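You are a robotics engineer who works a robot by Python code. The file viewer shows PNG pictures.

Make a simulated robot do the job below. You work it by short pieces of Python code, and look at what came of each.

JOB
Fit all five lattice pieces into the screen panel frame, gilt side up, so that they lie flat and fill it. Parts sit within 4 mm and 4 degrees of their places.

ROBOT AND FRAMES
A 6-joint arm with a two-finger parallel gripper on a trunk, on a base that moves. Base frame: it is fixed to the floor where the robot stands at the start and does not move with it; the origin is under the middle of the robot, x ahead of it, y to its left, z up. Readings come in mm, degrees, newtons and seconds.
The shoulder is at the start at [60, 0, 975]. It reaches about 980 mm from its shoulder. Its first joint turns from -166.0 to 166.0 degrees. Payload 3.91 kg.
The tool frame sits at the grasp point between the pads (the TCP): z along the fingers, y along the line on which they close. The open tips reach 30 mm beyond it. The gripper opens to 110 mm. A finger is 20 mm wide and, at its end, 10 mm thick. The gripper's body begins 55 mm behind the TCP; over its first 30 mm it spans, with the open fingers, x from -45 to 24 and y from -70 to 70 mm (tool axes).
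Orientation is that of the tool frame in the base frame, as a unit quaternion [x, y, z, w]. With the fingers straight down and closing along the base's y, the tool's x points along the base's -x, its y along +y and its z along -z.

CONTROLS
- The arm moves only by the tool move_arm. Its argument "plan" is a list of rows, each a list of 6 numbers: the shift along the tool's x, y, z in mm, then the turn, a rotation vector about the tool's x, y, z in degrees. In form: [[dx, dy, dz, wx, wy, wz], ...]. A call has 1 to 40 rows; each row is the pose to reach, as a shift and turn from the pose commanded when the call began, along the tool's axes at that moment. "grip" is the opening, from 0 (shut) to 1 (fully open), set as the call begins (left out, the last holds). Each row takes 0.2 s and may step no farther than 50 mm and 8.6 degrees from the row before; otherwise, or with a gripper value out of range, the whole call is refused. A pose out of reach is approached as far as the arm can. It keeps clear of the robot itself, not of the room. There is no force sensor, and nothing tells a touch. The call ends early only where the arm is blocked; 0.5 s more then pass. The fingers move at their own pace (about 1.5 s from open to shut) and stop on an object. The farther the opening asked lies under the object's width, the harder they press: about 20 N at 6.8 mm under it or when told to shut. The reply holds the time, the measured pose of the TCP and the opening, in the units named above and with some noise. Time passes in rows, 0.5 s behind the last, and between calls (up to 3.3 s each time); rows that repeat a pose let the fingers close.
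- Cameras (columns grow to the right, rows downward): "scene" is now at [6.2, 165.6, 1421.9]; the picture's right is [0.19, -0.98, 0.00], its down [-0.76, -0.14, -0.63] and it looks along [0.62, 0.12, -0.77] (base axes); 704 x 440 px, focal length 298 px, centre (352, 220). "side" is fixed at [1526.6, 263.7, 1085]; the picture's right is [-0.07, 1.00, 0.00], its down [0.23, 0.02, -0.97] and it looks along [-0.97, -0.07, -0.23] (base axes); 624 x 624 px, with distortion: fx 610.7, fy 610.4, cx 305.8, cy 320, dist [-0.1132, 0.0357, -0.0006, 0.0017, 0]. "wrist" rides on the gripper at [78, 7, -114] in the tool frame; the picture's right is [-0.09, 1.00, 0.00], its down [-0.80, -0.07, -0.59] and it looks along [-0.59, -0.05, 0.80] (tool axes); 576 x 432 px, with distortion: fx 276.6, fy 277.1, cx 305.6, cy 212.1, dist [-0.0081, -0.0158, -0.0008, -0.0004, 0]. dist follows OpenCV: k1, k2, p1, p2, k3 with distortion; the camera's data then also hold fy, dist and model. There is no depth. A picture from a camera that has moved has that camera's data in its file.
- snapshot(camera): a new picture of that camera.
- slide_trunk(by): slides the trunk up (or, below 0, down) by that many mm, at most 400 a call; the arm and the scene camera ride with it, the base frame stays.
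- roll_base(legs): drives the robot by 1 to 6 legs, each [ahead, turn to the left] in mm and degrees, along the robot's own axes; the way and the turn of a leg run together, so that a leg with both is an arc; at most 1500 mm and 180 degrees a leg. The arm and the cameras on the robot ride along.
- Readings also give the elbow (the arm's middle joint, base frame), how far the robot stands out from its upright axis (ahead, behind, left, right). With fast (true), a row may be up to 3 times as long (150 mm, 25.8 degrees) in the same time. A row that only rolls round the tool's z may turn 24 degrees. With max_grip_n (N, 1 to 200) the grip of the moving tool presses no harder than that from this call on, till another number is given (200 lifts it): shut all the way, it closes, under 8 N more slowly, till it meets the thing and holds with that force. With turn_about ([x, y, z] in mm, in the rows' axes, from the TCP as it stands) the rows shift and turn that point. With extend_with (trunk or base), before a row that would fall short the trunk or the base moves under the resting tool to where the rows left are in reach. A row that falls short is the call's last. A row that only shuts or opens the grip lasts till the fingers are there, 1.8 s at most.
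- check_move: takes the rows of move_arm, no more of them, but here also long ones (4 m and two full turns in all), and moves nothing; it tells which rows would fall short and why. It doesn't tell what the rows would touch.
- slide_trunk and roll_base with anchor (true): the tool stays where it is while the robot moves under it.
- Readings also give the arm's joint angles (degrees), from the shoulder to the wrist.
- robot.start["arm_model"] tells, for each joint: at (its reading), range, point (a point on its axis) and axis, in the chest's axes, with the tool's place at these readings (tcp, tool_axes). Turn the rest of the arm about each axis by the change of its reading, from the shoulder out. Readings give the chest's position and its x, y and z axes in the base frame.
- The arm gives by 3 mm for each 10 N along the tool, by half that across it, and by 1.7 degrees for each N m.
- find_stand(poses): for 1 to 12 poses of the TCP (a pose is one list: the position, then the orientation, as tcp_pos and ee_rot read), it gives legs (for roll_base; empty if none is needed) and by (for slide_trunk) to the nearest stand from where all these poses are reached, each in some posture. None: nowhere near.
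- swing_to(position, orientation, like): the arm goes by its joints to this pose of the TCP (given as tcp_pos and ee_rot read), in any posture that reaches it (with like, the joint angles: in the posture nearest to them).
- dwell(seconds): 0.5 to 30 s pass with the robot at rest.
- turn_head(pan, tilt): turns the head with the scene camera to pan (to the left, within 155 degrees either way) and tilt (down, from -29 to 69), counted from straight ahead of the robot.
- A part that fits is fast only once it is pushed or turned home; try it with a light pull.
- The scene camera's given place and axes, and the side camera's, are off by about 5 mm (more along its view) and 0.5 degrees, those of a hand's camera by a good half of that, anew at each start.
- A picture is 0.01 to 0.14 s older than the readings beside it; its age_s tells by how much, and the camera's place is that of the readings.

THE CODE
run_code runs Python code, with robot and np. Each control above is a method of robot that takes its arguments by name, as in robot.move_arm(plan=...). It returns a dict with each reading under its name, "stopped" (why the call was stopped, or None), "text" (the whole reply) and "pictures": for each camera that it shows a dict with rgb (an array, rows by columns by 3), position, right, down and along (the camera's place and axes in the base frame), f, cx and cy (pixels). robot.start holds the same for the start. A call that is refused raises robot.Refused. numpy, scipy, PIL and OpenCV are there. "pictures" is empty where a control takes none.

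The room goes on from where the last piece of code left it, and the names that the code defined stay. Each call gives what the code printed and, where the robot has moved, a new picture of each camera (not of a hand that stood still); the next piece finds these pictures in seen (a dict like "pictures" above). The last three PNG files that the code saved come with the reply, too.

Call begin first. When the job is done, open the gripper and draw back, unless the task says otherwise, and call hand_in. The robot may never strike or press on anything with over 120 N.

Request:
begin()

```text
The code runs in /workdir/runs/start0.
t: 0.0
tcp_pos: [418.3, 93.4, 1053.6]
ee_rot: [0.0, 1.0, 0.0, 0.0]
opening: 110.1
joint angles: [-14.6, -2.8, 0.0, 117.0, 0.0, 65.8, 14.6]
elbow: [76.7, 4.3, 1377.1]
trunk travel left (down, up): [-400.0, 210.0]
robot x, y, heading: [1.3, -2.5, 0.0]
stands out: [468.0, 260.0, 263.0, 263.0]
chest position: [0.5, -0.7, 975.1]
chest axes: [[1.0, 0.0, 0.0], [0.0, 1.0, 0.0], [0.0, 0.0, 1.0]]
head pan, tilt: [10.7, 50.6]
at 0 s; pictures: scene, wrist, side
```

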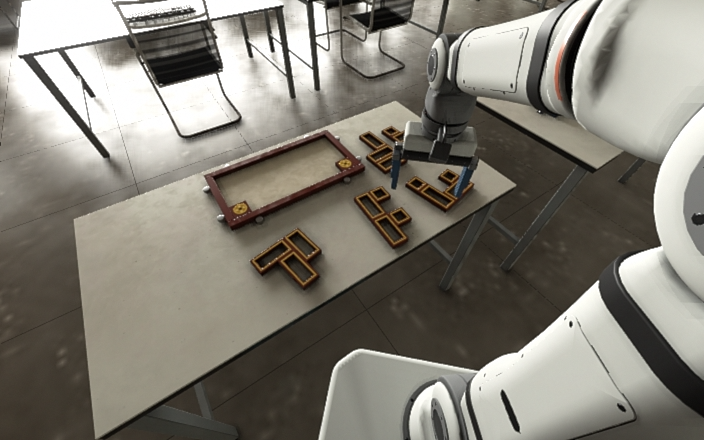

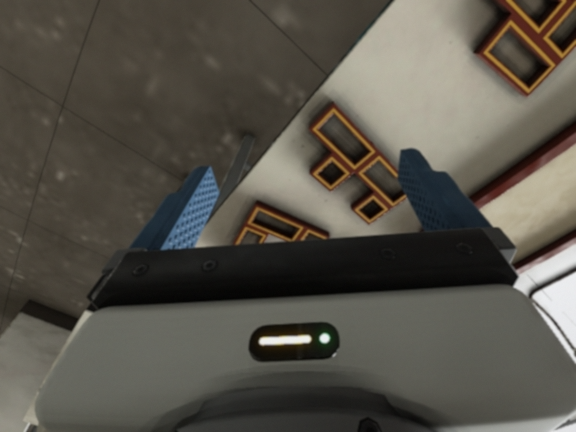

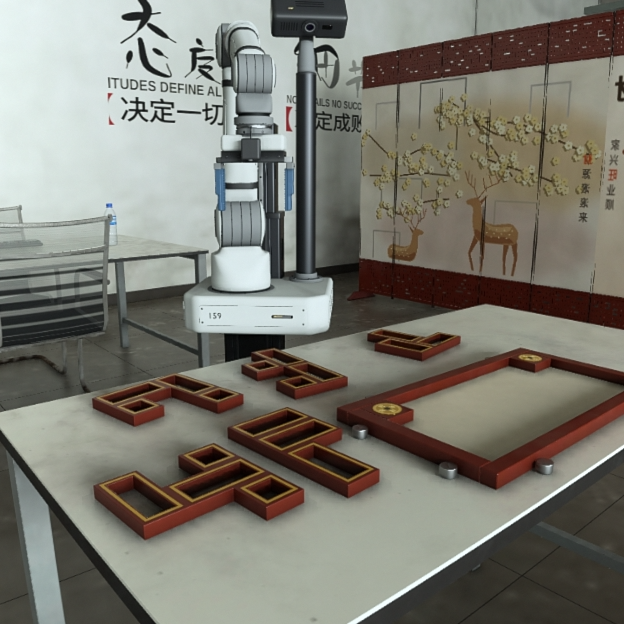

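```python
import numpy as np, cv2, os
from PIL import Image
print(robot.start.keys())
for k,v in robot.start.items():
    if k not in('pictures',): print(k,v)
for k,p in robot.start['pictures'].items():
    print(k,{a:(b if a!='rgb' else b.shape) for a,b in p.items()})
P=robot.start['pictures']
Image.fromarray(P['scene']['rgb'][90:310,180:540]).resize((1440,880),Image.LANCZOS).save('a.png')
Image.fromarray(P['side']['rgb'][290:560,60:624]).resize((1692,810),Image.LANCZOS).save('b.png')
```

```text
dict_keys(['stopped', 'text', 't', 'tcp_pos', 'ee_rot', 'opening', 'joint angles', 'elbow', 'trunk travel left (down, up)', 'robot x, y, heading', 'stands out', 'chest position', 'chest axes', 'head pan, tilt', 'pictures', 'arm_model'])
stopped None
text t: 0.0
tcp_pos: [418.3, 93.4, 1053.6]
ee_rot: [0.0, 1.0, 0.0, 0.0]
opening: 110.1
joint angles: [-14.6, -2.8, 0.0, 117.0, 0.0, 65.8, 14.6]
elbow: [76.7, 4.3, 1377.1]
trunk travel left (down, up): [-400.0, 210.0]
robot x, y, heading: [1.3, -2.5, 0.0]
stands out: [468.0, 260.0, 263.0, 263.0]
chest position: [0.5, -0.7, 975.1]
chest axes: [[1.0, 0.0, 0.0], [0.0, 1.0, 0.0], [0.0, 0.0, 1.0]]
head pan, tilt: [10.7, 50.6]
t 0.0
tcp_pos [418.3, 93.4, 1053.6]
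ee_rot [0.0, 1.0, 0.0, 0.0]
opening 110.1
joint angles [-14.6, -2.8, 0.0, 117.0, 0.0, 65.8, 14.6]
elbow [76.7, 4.3, 1377.1]
trunk travel left (down, up) [-400.0, 210.0]
robot x, y, heading [1.3, -2.5, 0.0]
stands out [468.0, 260.0, 263.0, 263.0]
chest position [0.5, -0.7, 975.1]
chest axes [[1.0, 0.0, 0.0], [0.0, 1.0, 0.0], [0.0, 0.0, 1.0]]
head pan, tilt [10.7, 50.6]
arm_model {'at': [-14.57, -2.82, 0.0, 117.03, 0.0, 65.78, 14.57], 'range': [[-164.0, 164.0], [-84.0, 118.0], [0.0, 0.0], [2.0, 147.0], [-164.0, 164.0], [-115.0, 115.0], [-172.0, 172.0]], 'point': [[60.0, 0.0, -159.8], [60.0, 0.0, 0.2], [54.2, -1.5, 120.0], [77.5, 4.5, 401.5], [197.0, 35.6, 387.4], [419.1, 93.3, 284.2], [419.1, 93.3, 214.2]], 'axis': [[0.0, 0.0, -1.0], [-0.2516, 0.9678, 0.0], [0.0, 0.0, 0.0], [-0.2516, 0.9678, 0.0], [0.8827, 0.2294, -0.4102], [-0.2516, 0.9678, 0.0], [0.0001, 0.0, -1.0]], 'slides': [False, False, False, False, False, False, False], 'tcp': [419.1, 93.3, 79.2], 'tool_axes': [[-1.0, 0.0001, -0.0001], [0.0001, 1.0, 0.0], [0.0001, 0.0, -1.0]]}
scene {'position': array([   6.2,  165.6, 1421.9]), 'right': array([ 0.1858, -0.9826,  0.    ]), 'down': array([-0.7591, -0.1436, -0.6349]), 'along': array([ 0.6239,  0.118 , -0.7726]), 'f': 298.4, 'cx': 352.0, 'cy': 220.0, 'age_s': 0.042, 'rgb': (440, 704, 3)}
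wrist {'position': array([ 340.7,  100.1, 1167.1]), 'right': array([ 0.0869,  0.9962, -0.001 ]), 'down': array([ 0.8018, -0.0693,  0.5936]), 'along': array([ 0.5912, -0.0524, -0.8048]), 'f': 276.6, 'cx': 305.6, 'cy': 212.1, 'fy': 277.1, 'dist': array([-0.0081, -0.0158, -0.0008, -0.0004,  0.    ]), 'model': 'radial', 'age_s': 0.04, 'rgb': (432, 576, 3)}
side {'position': array([1526.6,  263.7, 1085. ]), 'right': array([-0.0707,  0.9975,  0.    ]), 'down': array([ 0.2328,  0.0165, -0.9724]), 'along': array([-0.97  , -0.0687, -0.2334]), 'f': 610.7, 'cx': 305.8, 'cy': 320.0, 'fy': 610.4, 'dist': array([-0.1132,  0.0357, -0.0006,  0.0017,  0.    ]), 'model': 'radial', 'age_s': 0.086, 'rgb': (624, 624, 3)}
at 0 s; pictures: a.png, b.png
```

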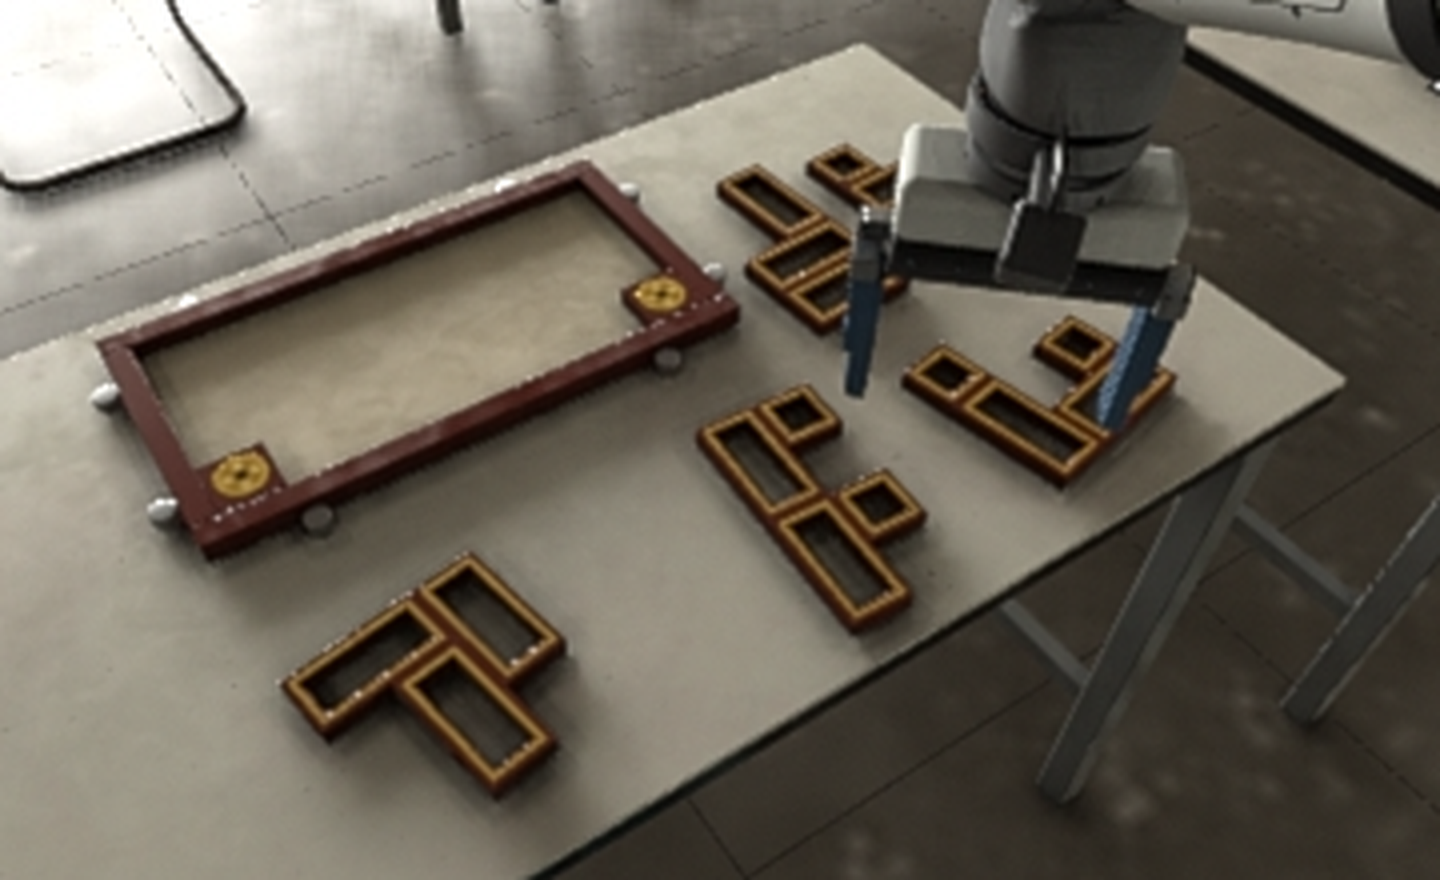

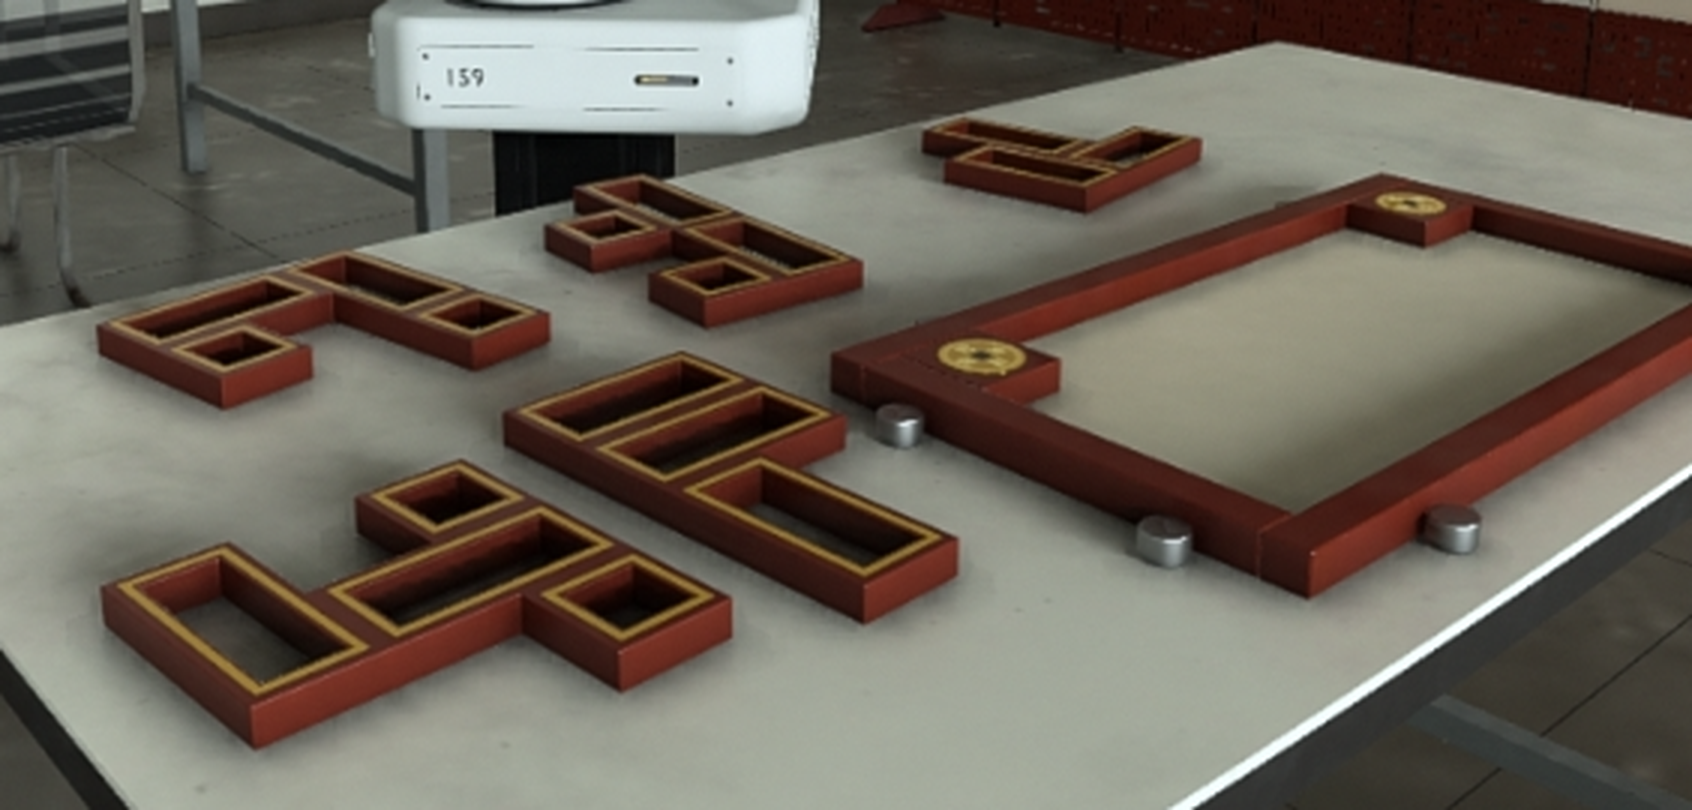

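```python
from scipy.spatial.transform import Rotation as Rot
from scipy.optimize import least_squares
def K_of(c):
    return np.array([[c['f'],0,c['cx']],[0,c.get('fy',c['f']),c['cy']],[0,0,1.]]), np.array(c.get('dist',np.zeros(5)),float)
def Rc(c):
    R=np.array([c['right'],c['down'],c['along']],float)
    U,_,Vt=np.linalg.svd(R); return U@Vt
def rays(c,uv):
    K,D=K_of(c); uv=np.array(uv,float).reshape(-1,1,2)
    n=cv2.undistortPoints(uv,K,D).reshape(-1,2)
    d=np.c_[n,np.ones(len(n))]@Rc(c)
    return d/np.linalg.norm(d,axis=1,keepdims=True)
def proj(c,X):
    K,D=K_of(c); X=np.array(X,float).reshape(-1,3)
    Y=(X-c['position'])@Rc(c).T
    x=Y[:,0]/Y[:,2]; y=Y[:,1]/Y[:,2]; r2=x*x+y*y
    k=1+D[0]*r2+D[1]*r2**2+D[4]*r2**3
    xd=x*k+2*D[2]*x*y+D[3]*(r2+2*x*x); yd=y*k+D[2]*(r2+2*y*y)+2*D[3]*x*y
    return np.c_[K[0,0]*xd+K[0,2],K[1,1]*yd+K[1,2]]
def onz(c,uv,z):
    d=rays(c,uv); t=(z-c['position'][2])/d[:,2]
    return c['position']+d*t[:,None]
def tri(obs):
    A=np.zeros((3,3));b=np.zeros(3)
    for c,uv in obs:
        d=rays(c,uv)[0];M=np.eye(3)-np.outer(d,d);A+=M;b+=M@c['position']
    X=np.linalg.solve(A,b)
    return X,[np.round(proj(c,X)[0]-uv,1) for c,uv in obs]
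sc=lambda x,y:(180+x/4-.5,90+y/4-.5); sd=lambda x,y:(60+x/3-.5,290+y/3-.5)
for a,b in [((661,293),(983,356)),((241,473),(1410,204)),((585,160),(1312,552)),((738,303),(832,355)),((200,540),(1383,174)),((696,432),(863,262)),((283,685),(1201,140))]:
    print(tri([(P['scene'],sc(*a)),(P['side'],sd(*b))]))
def ortho(c,z,x0,x1,y0,y1,s=2):
    # picture up = +x , left=+y
    H=int((x1-x0)*s);W=int((y1-y0)*s)
    xx=x1-(np.arange(H)+.5)/s; yy=y1-(np.arange(W)+.5)/s
    X,Y=np.meshgrid(xx,yy,indexing='ij')
    pts=np.c_[X.ravel(),Y.ravel(),np.full(X.size,z)]
    uv=proj(c,pts)
    Yc=(pts-c['position'])@Rc(c).T
    bad=(Yc[:,2]<=0)|(np.hypot(Yc[:,0],Yc[:,1])>1.7*Yc[:,2])
    uv[bad]=-100
    uv=uv.reshape(H,W,2).astype(np.float32)
    return cv2.remap(c['rgb'],uv[...,0],uv[...,1],cv2.INTER_CUBIC)
def grid(im,x0,x1,y0,y1,s,step=100):
    im=im.copy()
    for x in range(int(np.ceil(x0/step))*step,int(x1),step):
        r=int((x1-x)*s);cv2.line(im,(0,r),(im.shape[1],r),(0,255,255),1);cv2.putText(im,str(x),(2,r-2),0,.5,(0,255,255),1)
    for y in range(int(np.ceil(y0/step))*step,int(y1),step):
        r=int((y1-y)*s);cv2.line(im,(r,0),(r,im.shape[0]),(0,255,255),1);cv2.putText(im,str(y),(r+2,14),0,.5,(0,255,255),1)
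    return im
```

```text
(array([756.87117348, 325.03075793, 781.86351597]), [array([2. , 0.6]), array([ 5.1, -1. ])])
(array([505.21206984, 582.7583958 , 781.86430789]), [array([1.6, 1. ]), array([ 2.5, -1.5])])
(array([929.50411739, 432.21108455, 779.36519763]), [array([1.8, 1. ]), array([ 6.6, -2.5])])
(array([758.80110648, 259.44701592, 780.74735924]), [array([2.6, 0.4]), array([ 6.3, -0.5])])
(array([442.39516115, 584.15423553, 781.95862751]), [array([1.7, 1. ]), array([ 2.5, -1.5])])
(array([614.02966609, 270.03870034, 775.55970381]), [array([2. , 0.4]), array([ 3.8, -0.4])])
(array([349.02459336, 488.20281982, 775.34099818]), [array([1.2, 0.5]), array([ 1.5, -0.7])])
at 0 s; pictures: none, as the robot has not moved
```

```python
B=(200,1150,-150,850)
Image.fromarray(grid(ortho(P['scene'],776,*B,s=1),*B,1)).save('a.png')
Image.fromarray(grid(ortho(P['side'],776,*B,s=1),*B,1)).save('b.png')
```

```text
at 0 s; pictures: a.png, b.png
```

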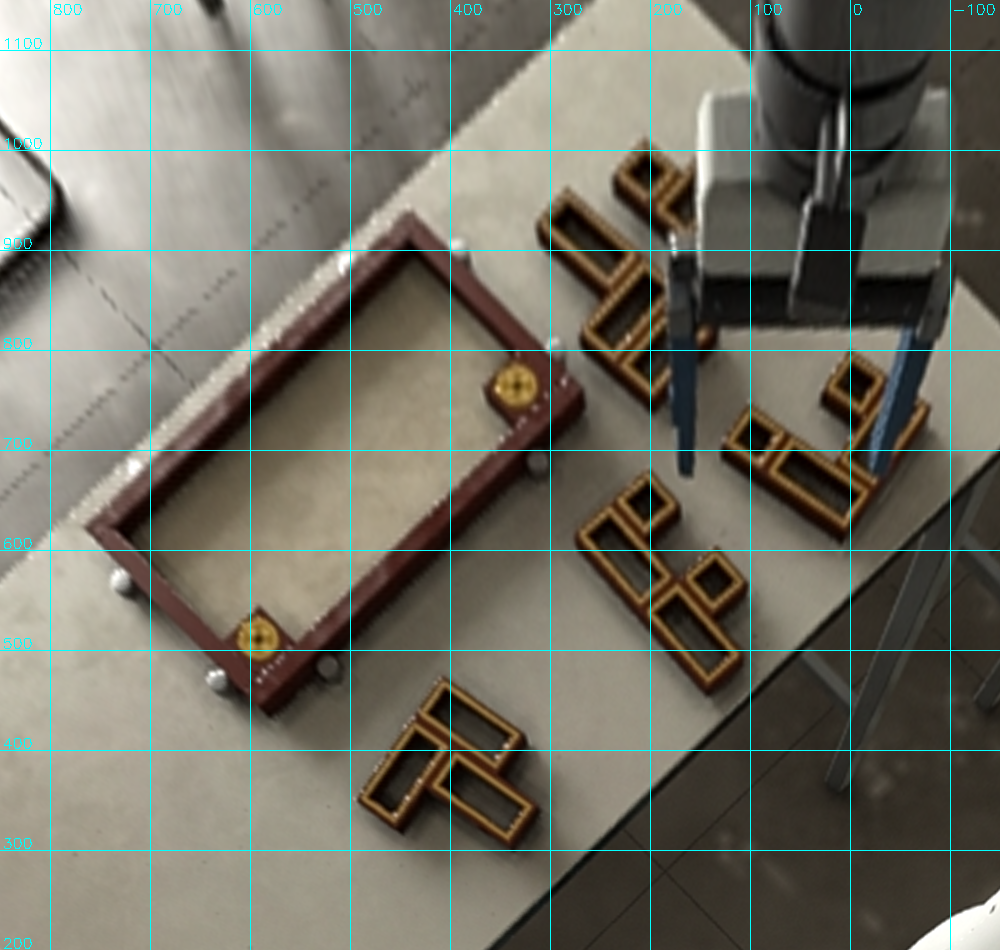

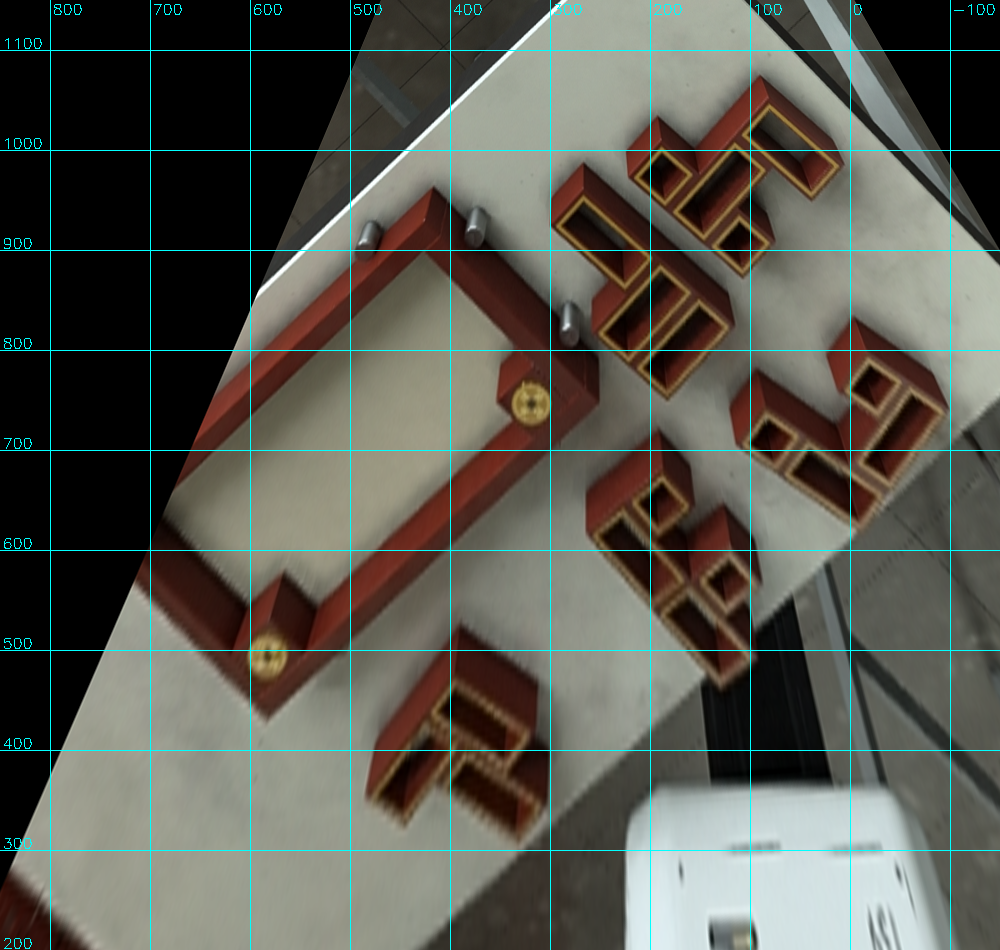

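```python
shapes={'A':["XX.","XXX","X.."],'B':["X.X.","XXXX"],'C':[".XX","..X","XXX"],'D':["XXXX","..XX"],'E':[".XX",".X.","XXX"]}
cells={k:[(c,r) for r,row in enumerate(v) for c,ch in enumerate(row) if ch=='X'] for k,v in shapes.items()}
free={(c,r) for c in range(8) for r in range(4)}-{(0,3),(7,3)}
def rots(cs):
    out=[]
    for k in range(4):
        m=min(cs); out.append((k,[(a-m[0],b-m[1]) for a,b in cs])); cs=[(-b,a) for a,b in cs]
    return out
sols=[]
def solve(free,left,pl):
    if not left: sols.append(pl);return
    m=min(free)
    for k in left:
        for q,cs in rots(cells[k]):
            s={(m[0]+a,m[1]+b) for a,b in cs}
            if s<=free: solve(free-s,[x for x in left if x!=k],pl+[(k,q,s)])
solve(free,list(cells),[])
for s in sols:
    g=[['#']*8 for _ in range(4)]
    for k,q,ss in s:
        for c,r in ss:g[r][c]=k
    print('\n'.join(''.join(r) for r in g),[(k,q) for k,q,_ in s]);print()
print(onz(P['scene'],[(350,350),(333,370),(478,372)],815))
print(onz(P['scene'],[(95,437),(515,185),(395,101),(74,218)],755))
print(onz(P['scene'],[(444,291),(235,438),(506,272)],0))
r=robot.turn_head(pan=-20,tilt=65);print(r['text'])
```

```text
EDDDDCCC
EEEDDCAC
EBEBAAAC
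#BBBBAA# [('E', 1), ('D', 0), ('B', 0), ('A', 2), ('C', 3)]

[[175.05346252 201.4741792  815.        ]
 [134.30257741 225.84486607 815.        ]
 [180.99091465 -39.31375127 815.        ]]
[[ -41.46494491  630.169901    755.        ]
 [ 784.21787581 -218.35068036  755.        ]
 [1230.38950718  208.80104602  755.        ]
 [ 401.8555104  1063.40578266  755.        ]]
[[ 776.75367807 -171.7261526     0.        ]
 [   2.08565324  623.70826855    0.        ]
 [ 952.00144973 -501.1239452     0.        ]]
t: 1.4
tcp_pos: [418.3, 93.4, 1053.6]
ee_rot: [0.0, 1.0, 0.0, 0.0]
opening: 110.1
joint angles: [-14.6, -2.8, 0.0, 117.0, 0.0, 65.8, 14.6]
elbow: [76.7, 4.3, 1377.1]
trunk travel left (down, up): [-400.0, 210.0]
robot x, y, heading: [1.3, -2.5, 0.0]
stands out: [468.0, 260.0, 263.0, 263.0]
chest position: [0.5, -0.7, 975.1]
chest axes: [[1.0, 0.0, 0.0], [0.0, 1.0, 0.0], [0.0, 0.0, 1.0]]
head pan, tilt: [-20.0, 65.1]
at 1 s; pictures: scene, wrist, side
```

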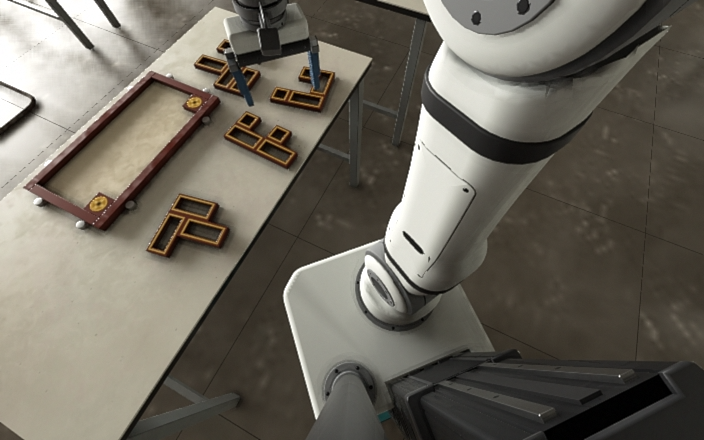

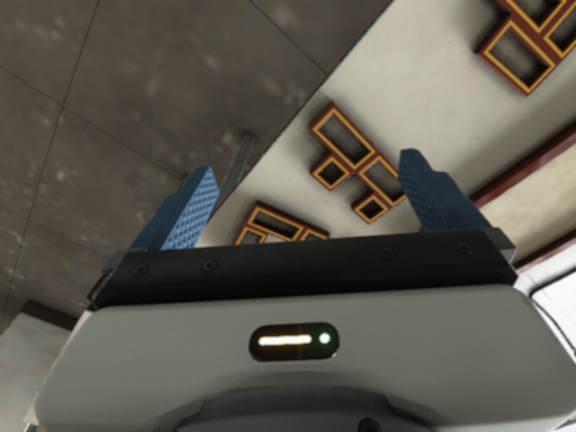

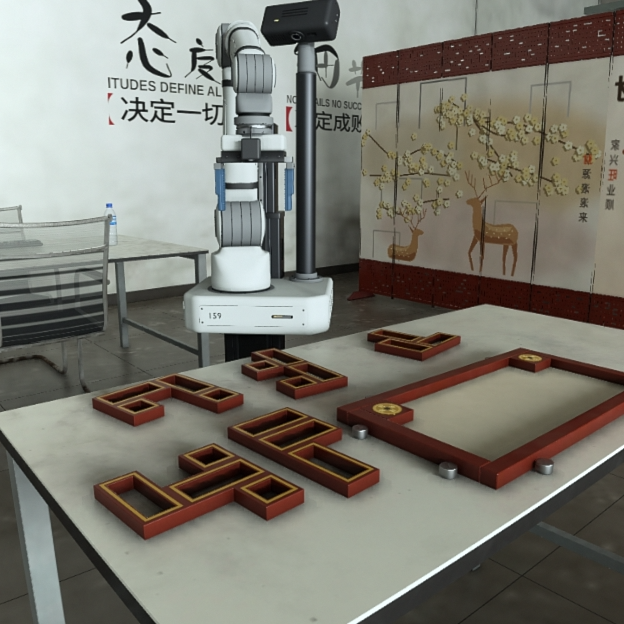

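```python
r=robot.slide_trunk(by=110);print(r['stopped'],r['tcp_pos'])
r=robot.roll_base(legs=[[0,-45.7],[220,0],[0,90],[175,0]]);print(r['text'])
r=robot.turn_head(pan=-5,tilt=52)
```

```text
None [420.1, 93.0, 1163.8]
t: 12.9
tcp_pos: [509.1, 328.0, 1163.3]
ee_rot: [-0.382, 0.924, -0.002, -0.001]
opening: 110.1
joint angles: [-14.7, -2.8, 0.0, 116.9, -0.2, 66.0, 14.7]
elbow: [332.0, 20.2, 1487.4]
trunk travel left (down, up): [-510.0, 100.0]
robot x, y, heading: [281.9, -34.2, 44.9]
stands out: [470.0, 260.0, 263.0, 263.0]
chest position: [279.3, -35.3, 1084.5]
chest axes: [[0.7066, 0.7076, -0.0009], [-0.7076, 0.7066, -0.0001], [0.0005, 0.0007, 1.0]]
head pan, tilt: [-20.0, 65.1]
at 14 s; pictures: scene, wrist, side
```

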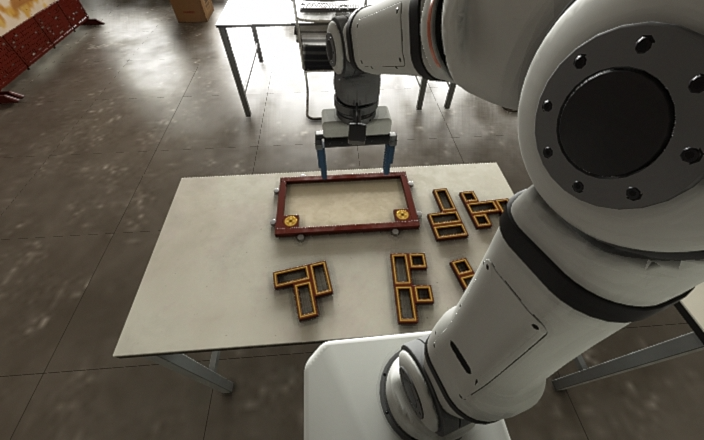

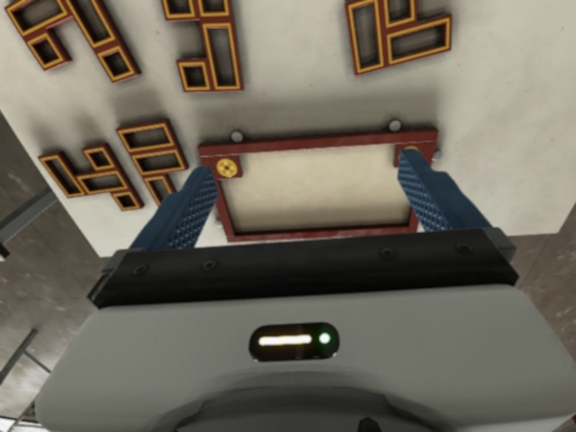

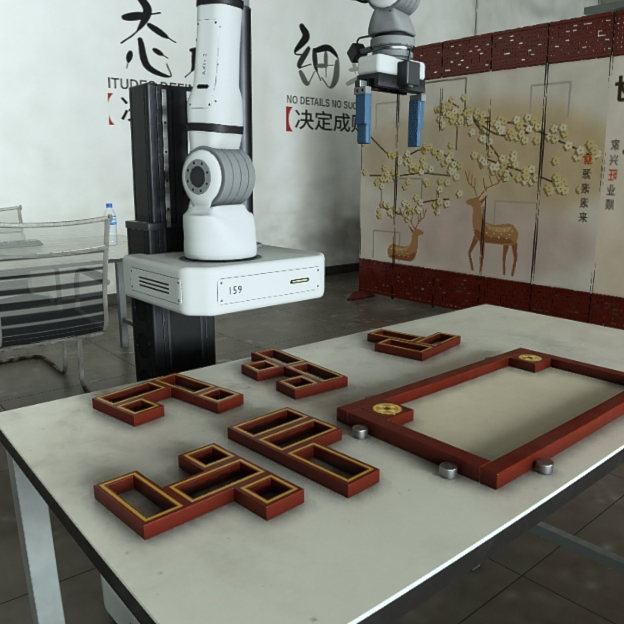

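```python
D0=np.diag([-1.,1,-1])
def Ryaw(a,tilt=0): return Rot.from_euler('z',a,degrees=True).as_matrix()@D0@Rot.from_euler('y',tilt,degrees=True).as_matrix()
S={'last':r}
def meas(r): return np.array(r['tcp_pos'],float),Rot.from_quat(r['ee_rot']).as_matrix()
S['p'],S['R']=meas(r)
def yaw_of(R): return np.degrees(np.arctan2(-R[0,1],R[1,1]))
def mkrows(p0,R0,p,R,step,astep,ease=True):
    d=R0.T@(np.array(p,float)-p0); w=Rot.from_matrix(R0.T@R).as_rotvec(degrees=True)
    n=max(1,int(np.ceil(max(np.linalg.norm(d)/step,np.linalg.norm(w)/astep))))
    return d,w,n
def go(p,R=None,step=35,astep=7.5,grip=None,hold=0,**kw):
    if R is None:R=S['R']
    if np.isscalar(R):R=Ryaw(R)
    p=np.array(p,float)
    while True:
        d,w,n=mkrows(S['p'],S['R'],p,R,step,astep)
        m=min(n,40-hold)
        rows=[list(np.r_[d,w]*(i+1)/n) for i in range(m)]
        rows+= [rows[-1]]*hold
        a=dict(kw)
        if grip is not None:a['grip']=grip
        r=robot.move_arm(plan=[[float(x) for x in q] for q in rows],**a)
        S['last']=r
        S['p']=S['p']+S['R']@(d*m/n); S['R']=S['R']@Rot.from_rotvec(w*m/n,degrees=True).as_matrix()
        if r['stopped']:
            print('STOPPED',r['stopped'],r['text']); S['p'],S['R']=meas(r); raise RuntimeError('stopped')
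        if m==n:break
    return r
def rep(r=None):
    r=r or S['last'];p,R=meas(r)
    print('t',r['t'],'p',p,'err',np.round(p-S['p'],1),'rot err',np.round(Rot.from_matrix(R@S['R'].T).as_rotvec(degrees=True),2),'yaw %.2f'%yaw_of(R),'open',r['opening'],'J',r['joint angles'])
views=[]
def snap(tag,cam='wrist'):
    r=robot.snapshot(camera=cam);c=dict(r['pictures'][cam]);c['tag']=tag;c['r']={k:v for k,v in r.items() if k!='pictures'}
    if cam=='wrist':views.append(c)
    return c
N=np.array([.717,.698]);T=np.array([-.698,.717])
def nt(n,t,z): return np.r_[n*N+t*T,z]
go(nt(790,-120,980),44.3,hold=2);rep()
for i in range(4):
    c=snap('frame0');print(c['r'].get('tcp_pos'),c['r'].get('ee_rot'),c['position'],c['right'],c['along'],c['r'].get('robot x, y, heading'))
views[:]=views[-1:]
Image.fromarray(c['rgb']).resize((1152,864),Image.LANCZOS).save('a.png')
```

```text
t 16.2 p [646.4 466.  978.3] err [-3.8  0.6 -1.7] rot err [-0.06 -0.15  0.26] yaw 44.56 open 110.1 J [-9.7, 34.4, 0.0, 96.0, -0.3, 49.7, 10.3]
None None [ 584.   416.6 1091.1] [-0.6362  0.7715 -0.0052] [ 0.4619  0.3756 -0.8035] None
None None [ 584.   416.6 1091.1] [-0.6362  0.7715 -0.0052] [ 0.4619  0.3756 -0.8035] None
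None None [ 584.   416.6 1091.1] [-0.6362  0.7715 -0.0052] [ 0.4619  0.3756 -0.8035] None
None None [ 584.   416.6 1091.1] [-0.6362  0.7715 -0.0052] [ 0.4619  0.3756 -0.8035] None
at 16 s; pictures: scene, wrist, side, a.png
```

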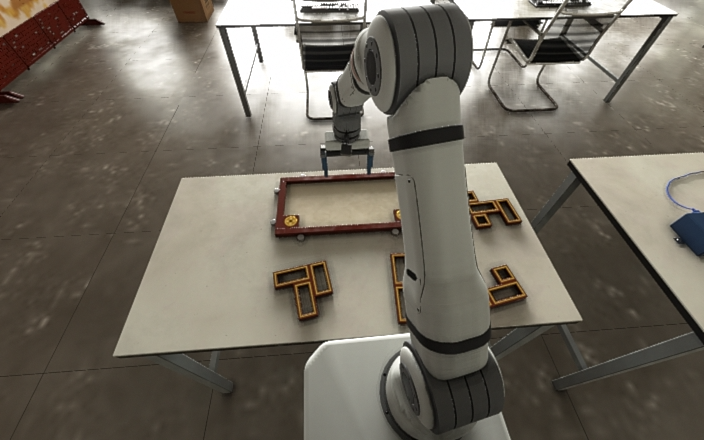

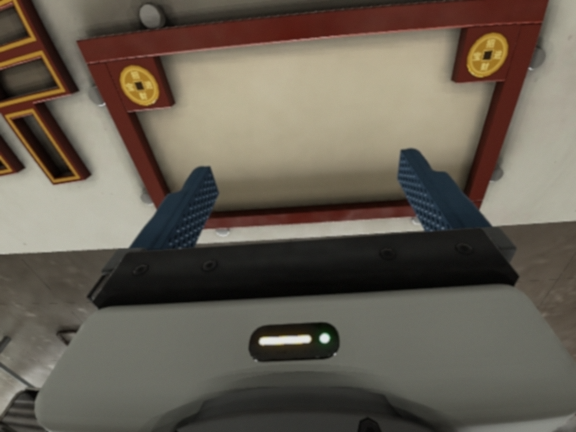

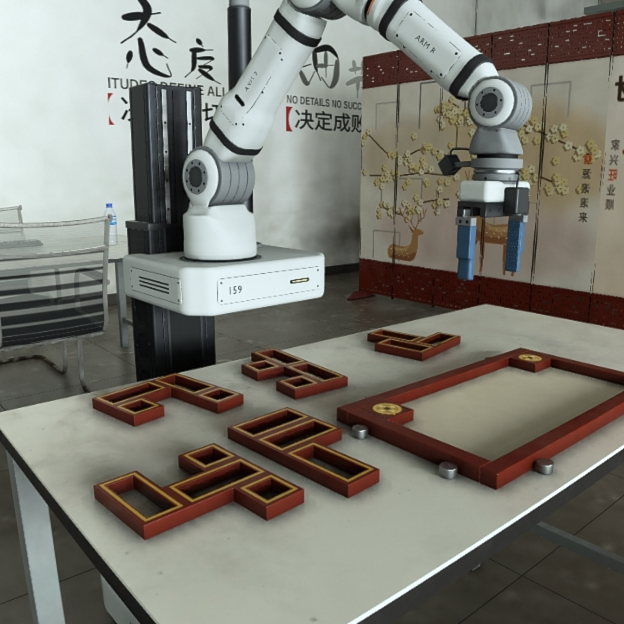

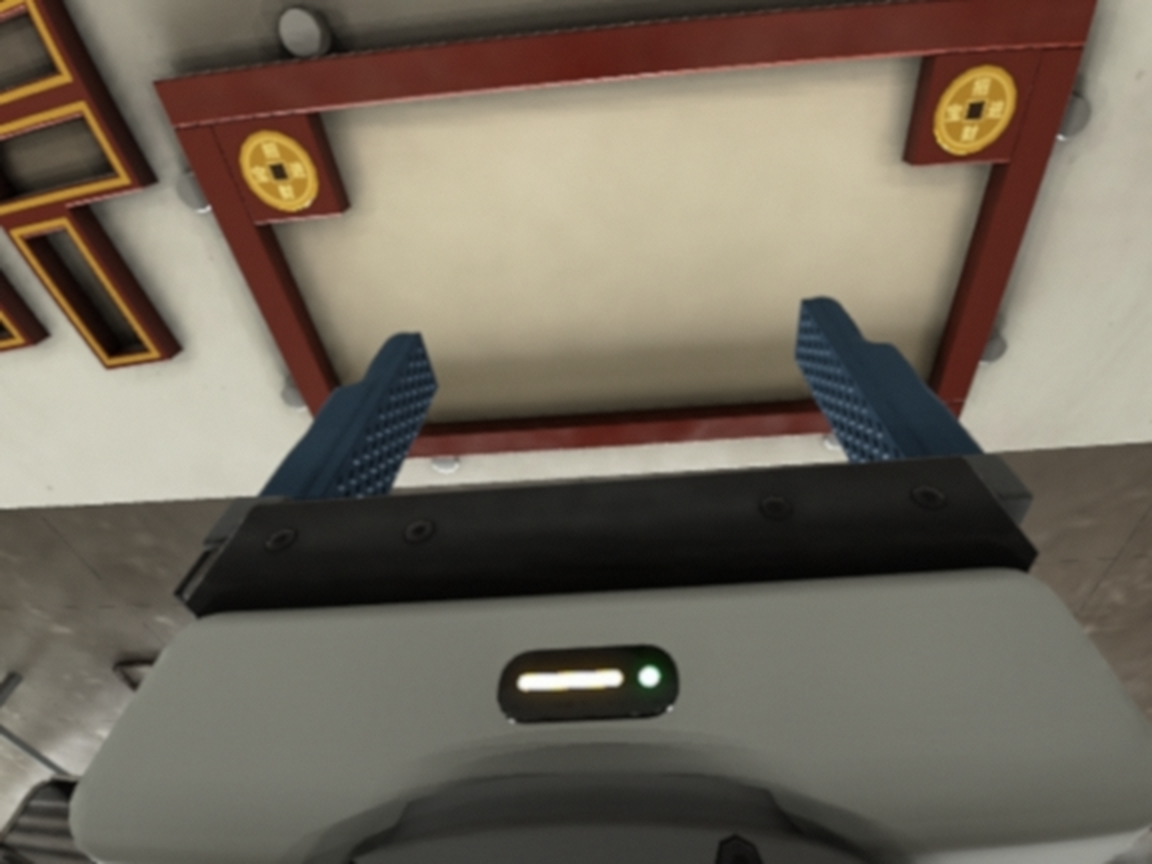

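```python
for i in range(4):
    r=robot.dwell(seconds=0.5);c=snap('x');views.pop();print(r['tcp_pos'],r['ee_rot'],r['robot x, y, heading'],r['chest position'],c['position'],c['right'],c['along'])
print(c['r'])
def visit(tag,n,t,z,yaw,tilt=0):
    r=go(nt(n,t,z),Ryaw(yaw,tilt),hold=3);rep();c=snap(tag);c['tcp']=meas(r);c['J']=r['joint angles'];c['cmd']=(S['p'].copy(),S['R'].copy());return c
views.clear()
visit('F1',800,-120,980,44.3)
visit('F2',790,10,890,44.3)
visit('A1',560,20,900,44.3)
visit('B1',545,-260,900,44.3)
visit('C1',530,-470,900,44.3)
visit('DE',780,-520,920,44.3)
visit('F3',790,-290,890,44.3)
def sheet(vs,name,cols=3,rows=260,s=1):
    ims=[cv2.resize(v['rgb'][:rows] if isinstance(v,dict) else v,None,fx=s,fy=s,interpolation=cv2.INTER_CUBIC) for v in vs]
    while len(ims)%cols: ims.append(np.zeros_like(ims[0]))
    Image.fromarray(np.vstack([np.hstack(ims[i:i+cols]) for i in range(0,len(ims),cols)])).save(name)
sheet(views,'a.png')
```

```text
[646.7, 466.1, 978.0] [-0.378, 0.926, -0.002, 0.002] [281.9, -34.2, 44.9] [278.6, -35.4, 1085.2] [ 584.2  416.8 1090.7] [-0.636   0.7717 -0.0051] [ 0.4624  0.3758 -0.8032]
[646.6, 466.1, 978.1] [-0.378, 0.926, -0.002, 0.002] [281.9, -34.2, 44.9] [278.5, -35.5, 1085.2] [ 584.1  416.7 1090.9] [-0.636   0.7717 -0.0051] [ 0.4624  0.3758 -0.8031]
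[646.6, 466.1, 978.1] [-0.378, 0.926, -0.002, 0.002] [281.9, -34.2, 44.9] [278.5, -35.5, 1085.2] [ 584.1  416.7 1090.8] [-0.636   0.7717 -0.0051] [ 0.4624  0.3759 -0.8031]
[646.6, 466.1, 978.1] [-0.378, 0.926, -0.002, 0.002] [281.9, -34.2, 44.9] [278.5, -35.5, 1085.2] [ 584.1  416.7 1090.8] [-0.6359  0.7717 -0.0051] [ 0.4624  0.3758 -0.8031]
{'stopped': None, 'text': 'taken', 'taken': ''}
t 19.1 p [655.5 472.9 979.3] err [-1.9  0.5 -0.7] rot err [-0.13 -0.3   0.11] yaw 44.41 open 110.1 J [-9.4, 35.4, 0.0, 93.8, -0.3, 50.7, 10.1]
t 20.8 p [556.4 559.9 890.3] err [-3.   1.3  0.3] rot err [-0.    0.    0.26] yaw 44.56 open 110.1 J [-21.8, 46.3, 0.0, 89.4, 0.0, 44.3, 22.3]
t 22.9 p [386.3 405.2 900.4] err [-1.3 -0.   0.4] rot err [0.11 0.04 0.26] yaw 44.56 open 110.1 J [-35.5, 26.7, 0.0, 128.3, 0.0, 24.8, 36.0]
t 25.4 p [571.7 195.4 899.4] err [-0.5  1.4 -0.6] rot err [-0.    0.    0.26] yaw 44.56 open 110.1 J [8.4, 19.9, 0.0, 143.5, 0.4, 16.5, -8.3]
t 27.7 p [708.9  35.7 897.1] err [ 0.8  2.8 -2.9] rot err [0.11 0.04 0.26] yaw 44.56 open 110.1 J [40.9, 25.7, 0.0, 131.1, 0.3, 23.2, -40.7]
t 30.1 p [923.4 172.9 918.3] err [ 1.2  1.3 -1.7] rot err [-0.    0.    0.26] yaw 44.56 open 110.1 J [29.6, 46.5, 0.0, 83.4, 0.1, 50.1, -29.1]
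t 32.2 p [769.  344.2 890.2] err [0.2 0.7 0.2] rot err [-0.    0.    0.26] yaw 44.56 open 110.1 J [8.1, 42.1, 0.0, 98.5, 0.1, 39.4, -7.7]
at 32 s; pictures: scene, wrist, side, a.png
```

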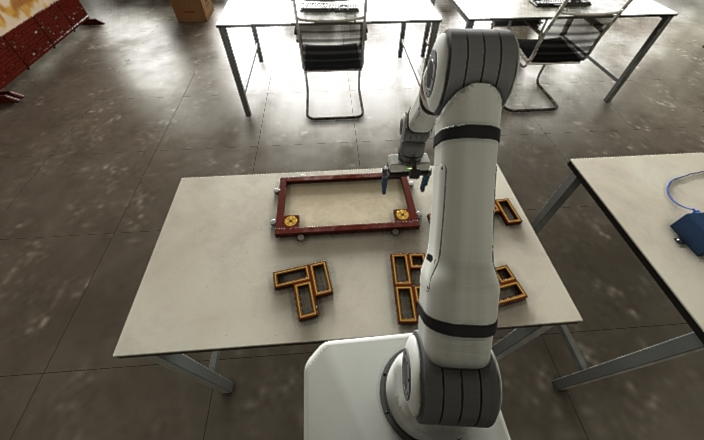

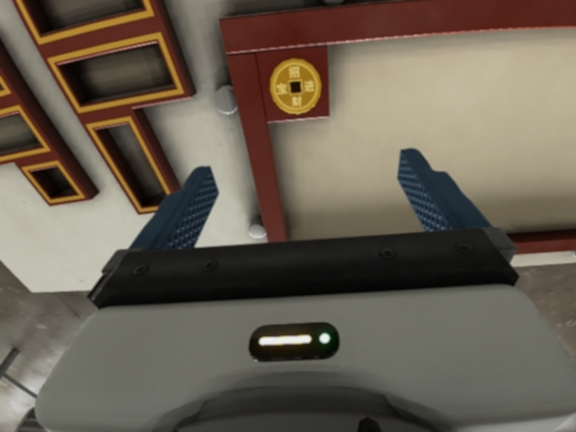

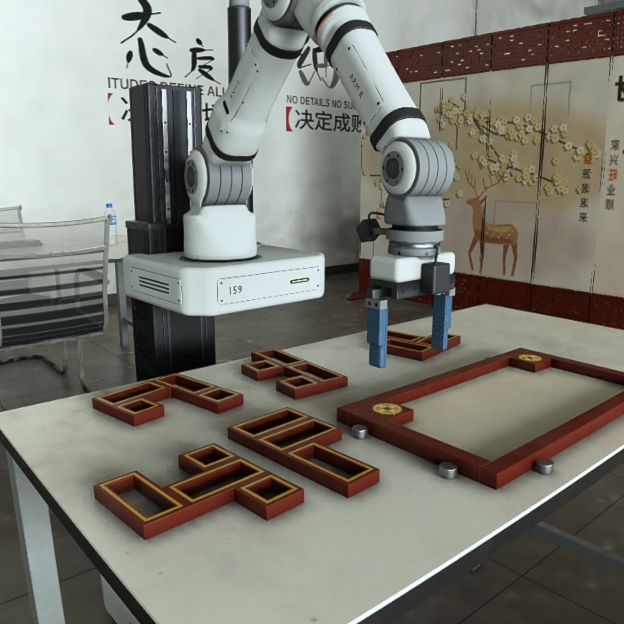

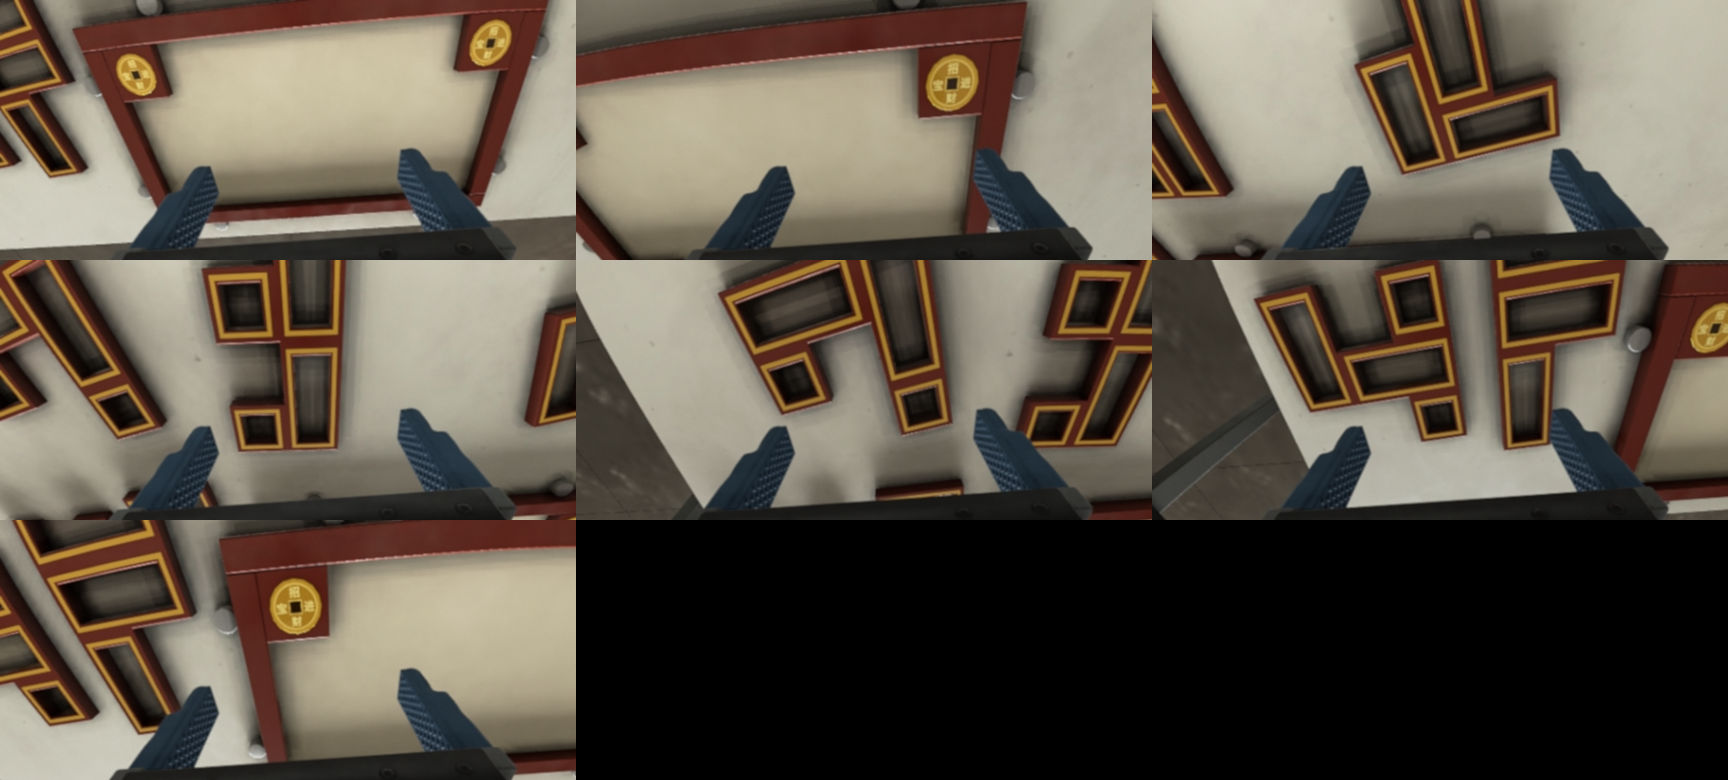

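```python
n0=len(views)
visit('D2',770,-440,900,44.3+80)
visit('D3',790,-440,900,44.3+150)
visit('D4',760,-480,960,44.3+150)
visit('D5',740,-480,900,44.3)
visit('D6',770,-490,900,44.3-80)
visit('F4',840,-150,960,44.3-80)
visit('F5',850,-260,880,44.3-90)
visit('F6',860,-260,880,44.3)
visit('F7',860,20,880,44.3)
visit('F8',850,20,880,44.3+90)
visit('F9',870,-100,950,44.3+170)
visit('F10',860,-260,880,44.3+170)
sheet(views[n0:],'a.png')
```

```text
t 35.1 p [860.4 222.8 897.7] err [ 1.2  0.8 -2.3] rot err [ 0.05  0.1  -0.09] yaw 124.21 open 110.1 J [23.2, 43.3, 0.0, 93.9, 0.1, 42.8, -102.5]
t 37.8 p [873.9 237.8 899.4] err [ 0.4  1.9 -0.6] rot err [ 0.   -0.    0.06] yaw -165.64 open 110.1 J [22.4, 45.2, 0.0, 89.7, 0.1, 45.0, -171.8]
t 38.8 p [876.4 207.  937.4] err [ -3.6  20.7 -22.6] rot err [-1.01 -0.24 -0.52] yaw -166.22 open 110.1 J [24.9, 40.7, 0.0, 91.1, -1.4, 48.2, -172.7]
t 43.7 p [861.4 192.3 878.6] err [ -4.2  19.9 -21.4] rot err [-0.96 -0.39 -0.97] yaw 43.33 open 110.1 J [25.8, 44.3, 0.0, 95.8, -1.5, 39.9, -23.0]
t 46.6 p [893.  205.9 879.7] err [ -1.1  19.8 -20.3] rot err [-1.05 -0.26 -0.92] yaw -36.62 open 110.1 J [25.4, 47.8, 0.0, 88.3, -1.5, 44.0, 57.2]
t 49.5 p [707.7 501.8 933.7] err [  0.7  23.  -26.3] rot err [-0.83 -0.33 -0.77] yaw -36.47 open 110.1 J [-7.2, 46.1, 0.0, 81.6, -1.0, 53.0, 89.4]
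t 51.1 p [790.9 427.7 853.6] err [ -0.   20.8 -26.4] rot err [-0.88 -0.62 -0.61] yaw -46.31 open 110.1 J [2.9, 53.2, 0.0, 81.6, -1.5, 45.3, 89.6]
t 54.2 p [799.4 434.1 855. ] err [  1.3  20.2 -25. ] rot err [-0.61 -0.62 -0.97] yaw 43.33 open 110.1 J [2.9, 54.4, 0.0, 79.1, -1.3, 46.6, -0.4]
t 56.7 p [606.6 639.2 851. ] err [  3.9  24.6 -29. ] rot err [-0.66 -0.51 -0.97] yaw 43.33 open 110.1 J [-20.8, 62.0, 0.0, 63.4, -1.0, 55.0, 23.1]
t 60.0 p [599.4 631.3 848.6] err [  3.9  23.7 -31.4] rot err [-0.84 -0.52 -0.61] yaw 133.69 open 110.1 J [-21.1, 60.8, 0.0, 66.2, -1.0, 53.6, -66.8]
t 62.9 p [696.7 558.3 920. ] err [  3.1  22.7 -30. ] rot err [-0.84 -0.38 -0.47] yaw -146.17 open 110.1 J [-10.9, 52.3, 0.0, 71.2, -1.0, 57.1, -157.2]
t 64.8 p [798.9 434.4 852.7] err [  0.8  20.5 -27.3] rot err [-0.84 -0.38 -0.58] yaw -146.28 open 110.1 J [3.0, 54.7, 0.0, 78.7, -1.3, 46.9, -170.7]
at 65 s; pictures: scene, wrist, side, a.png
```

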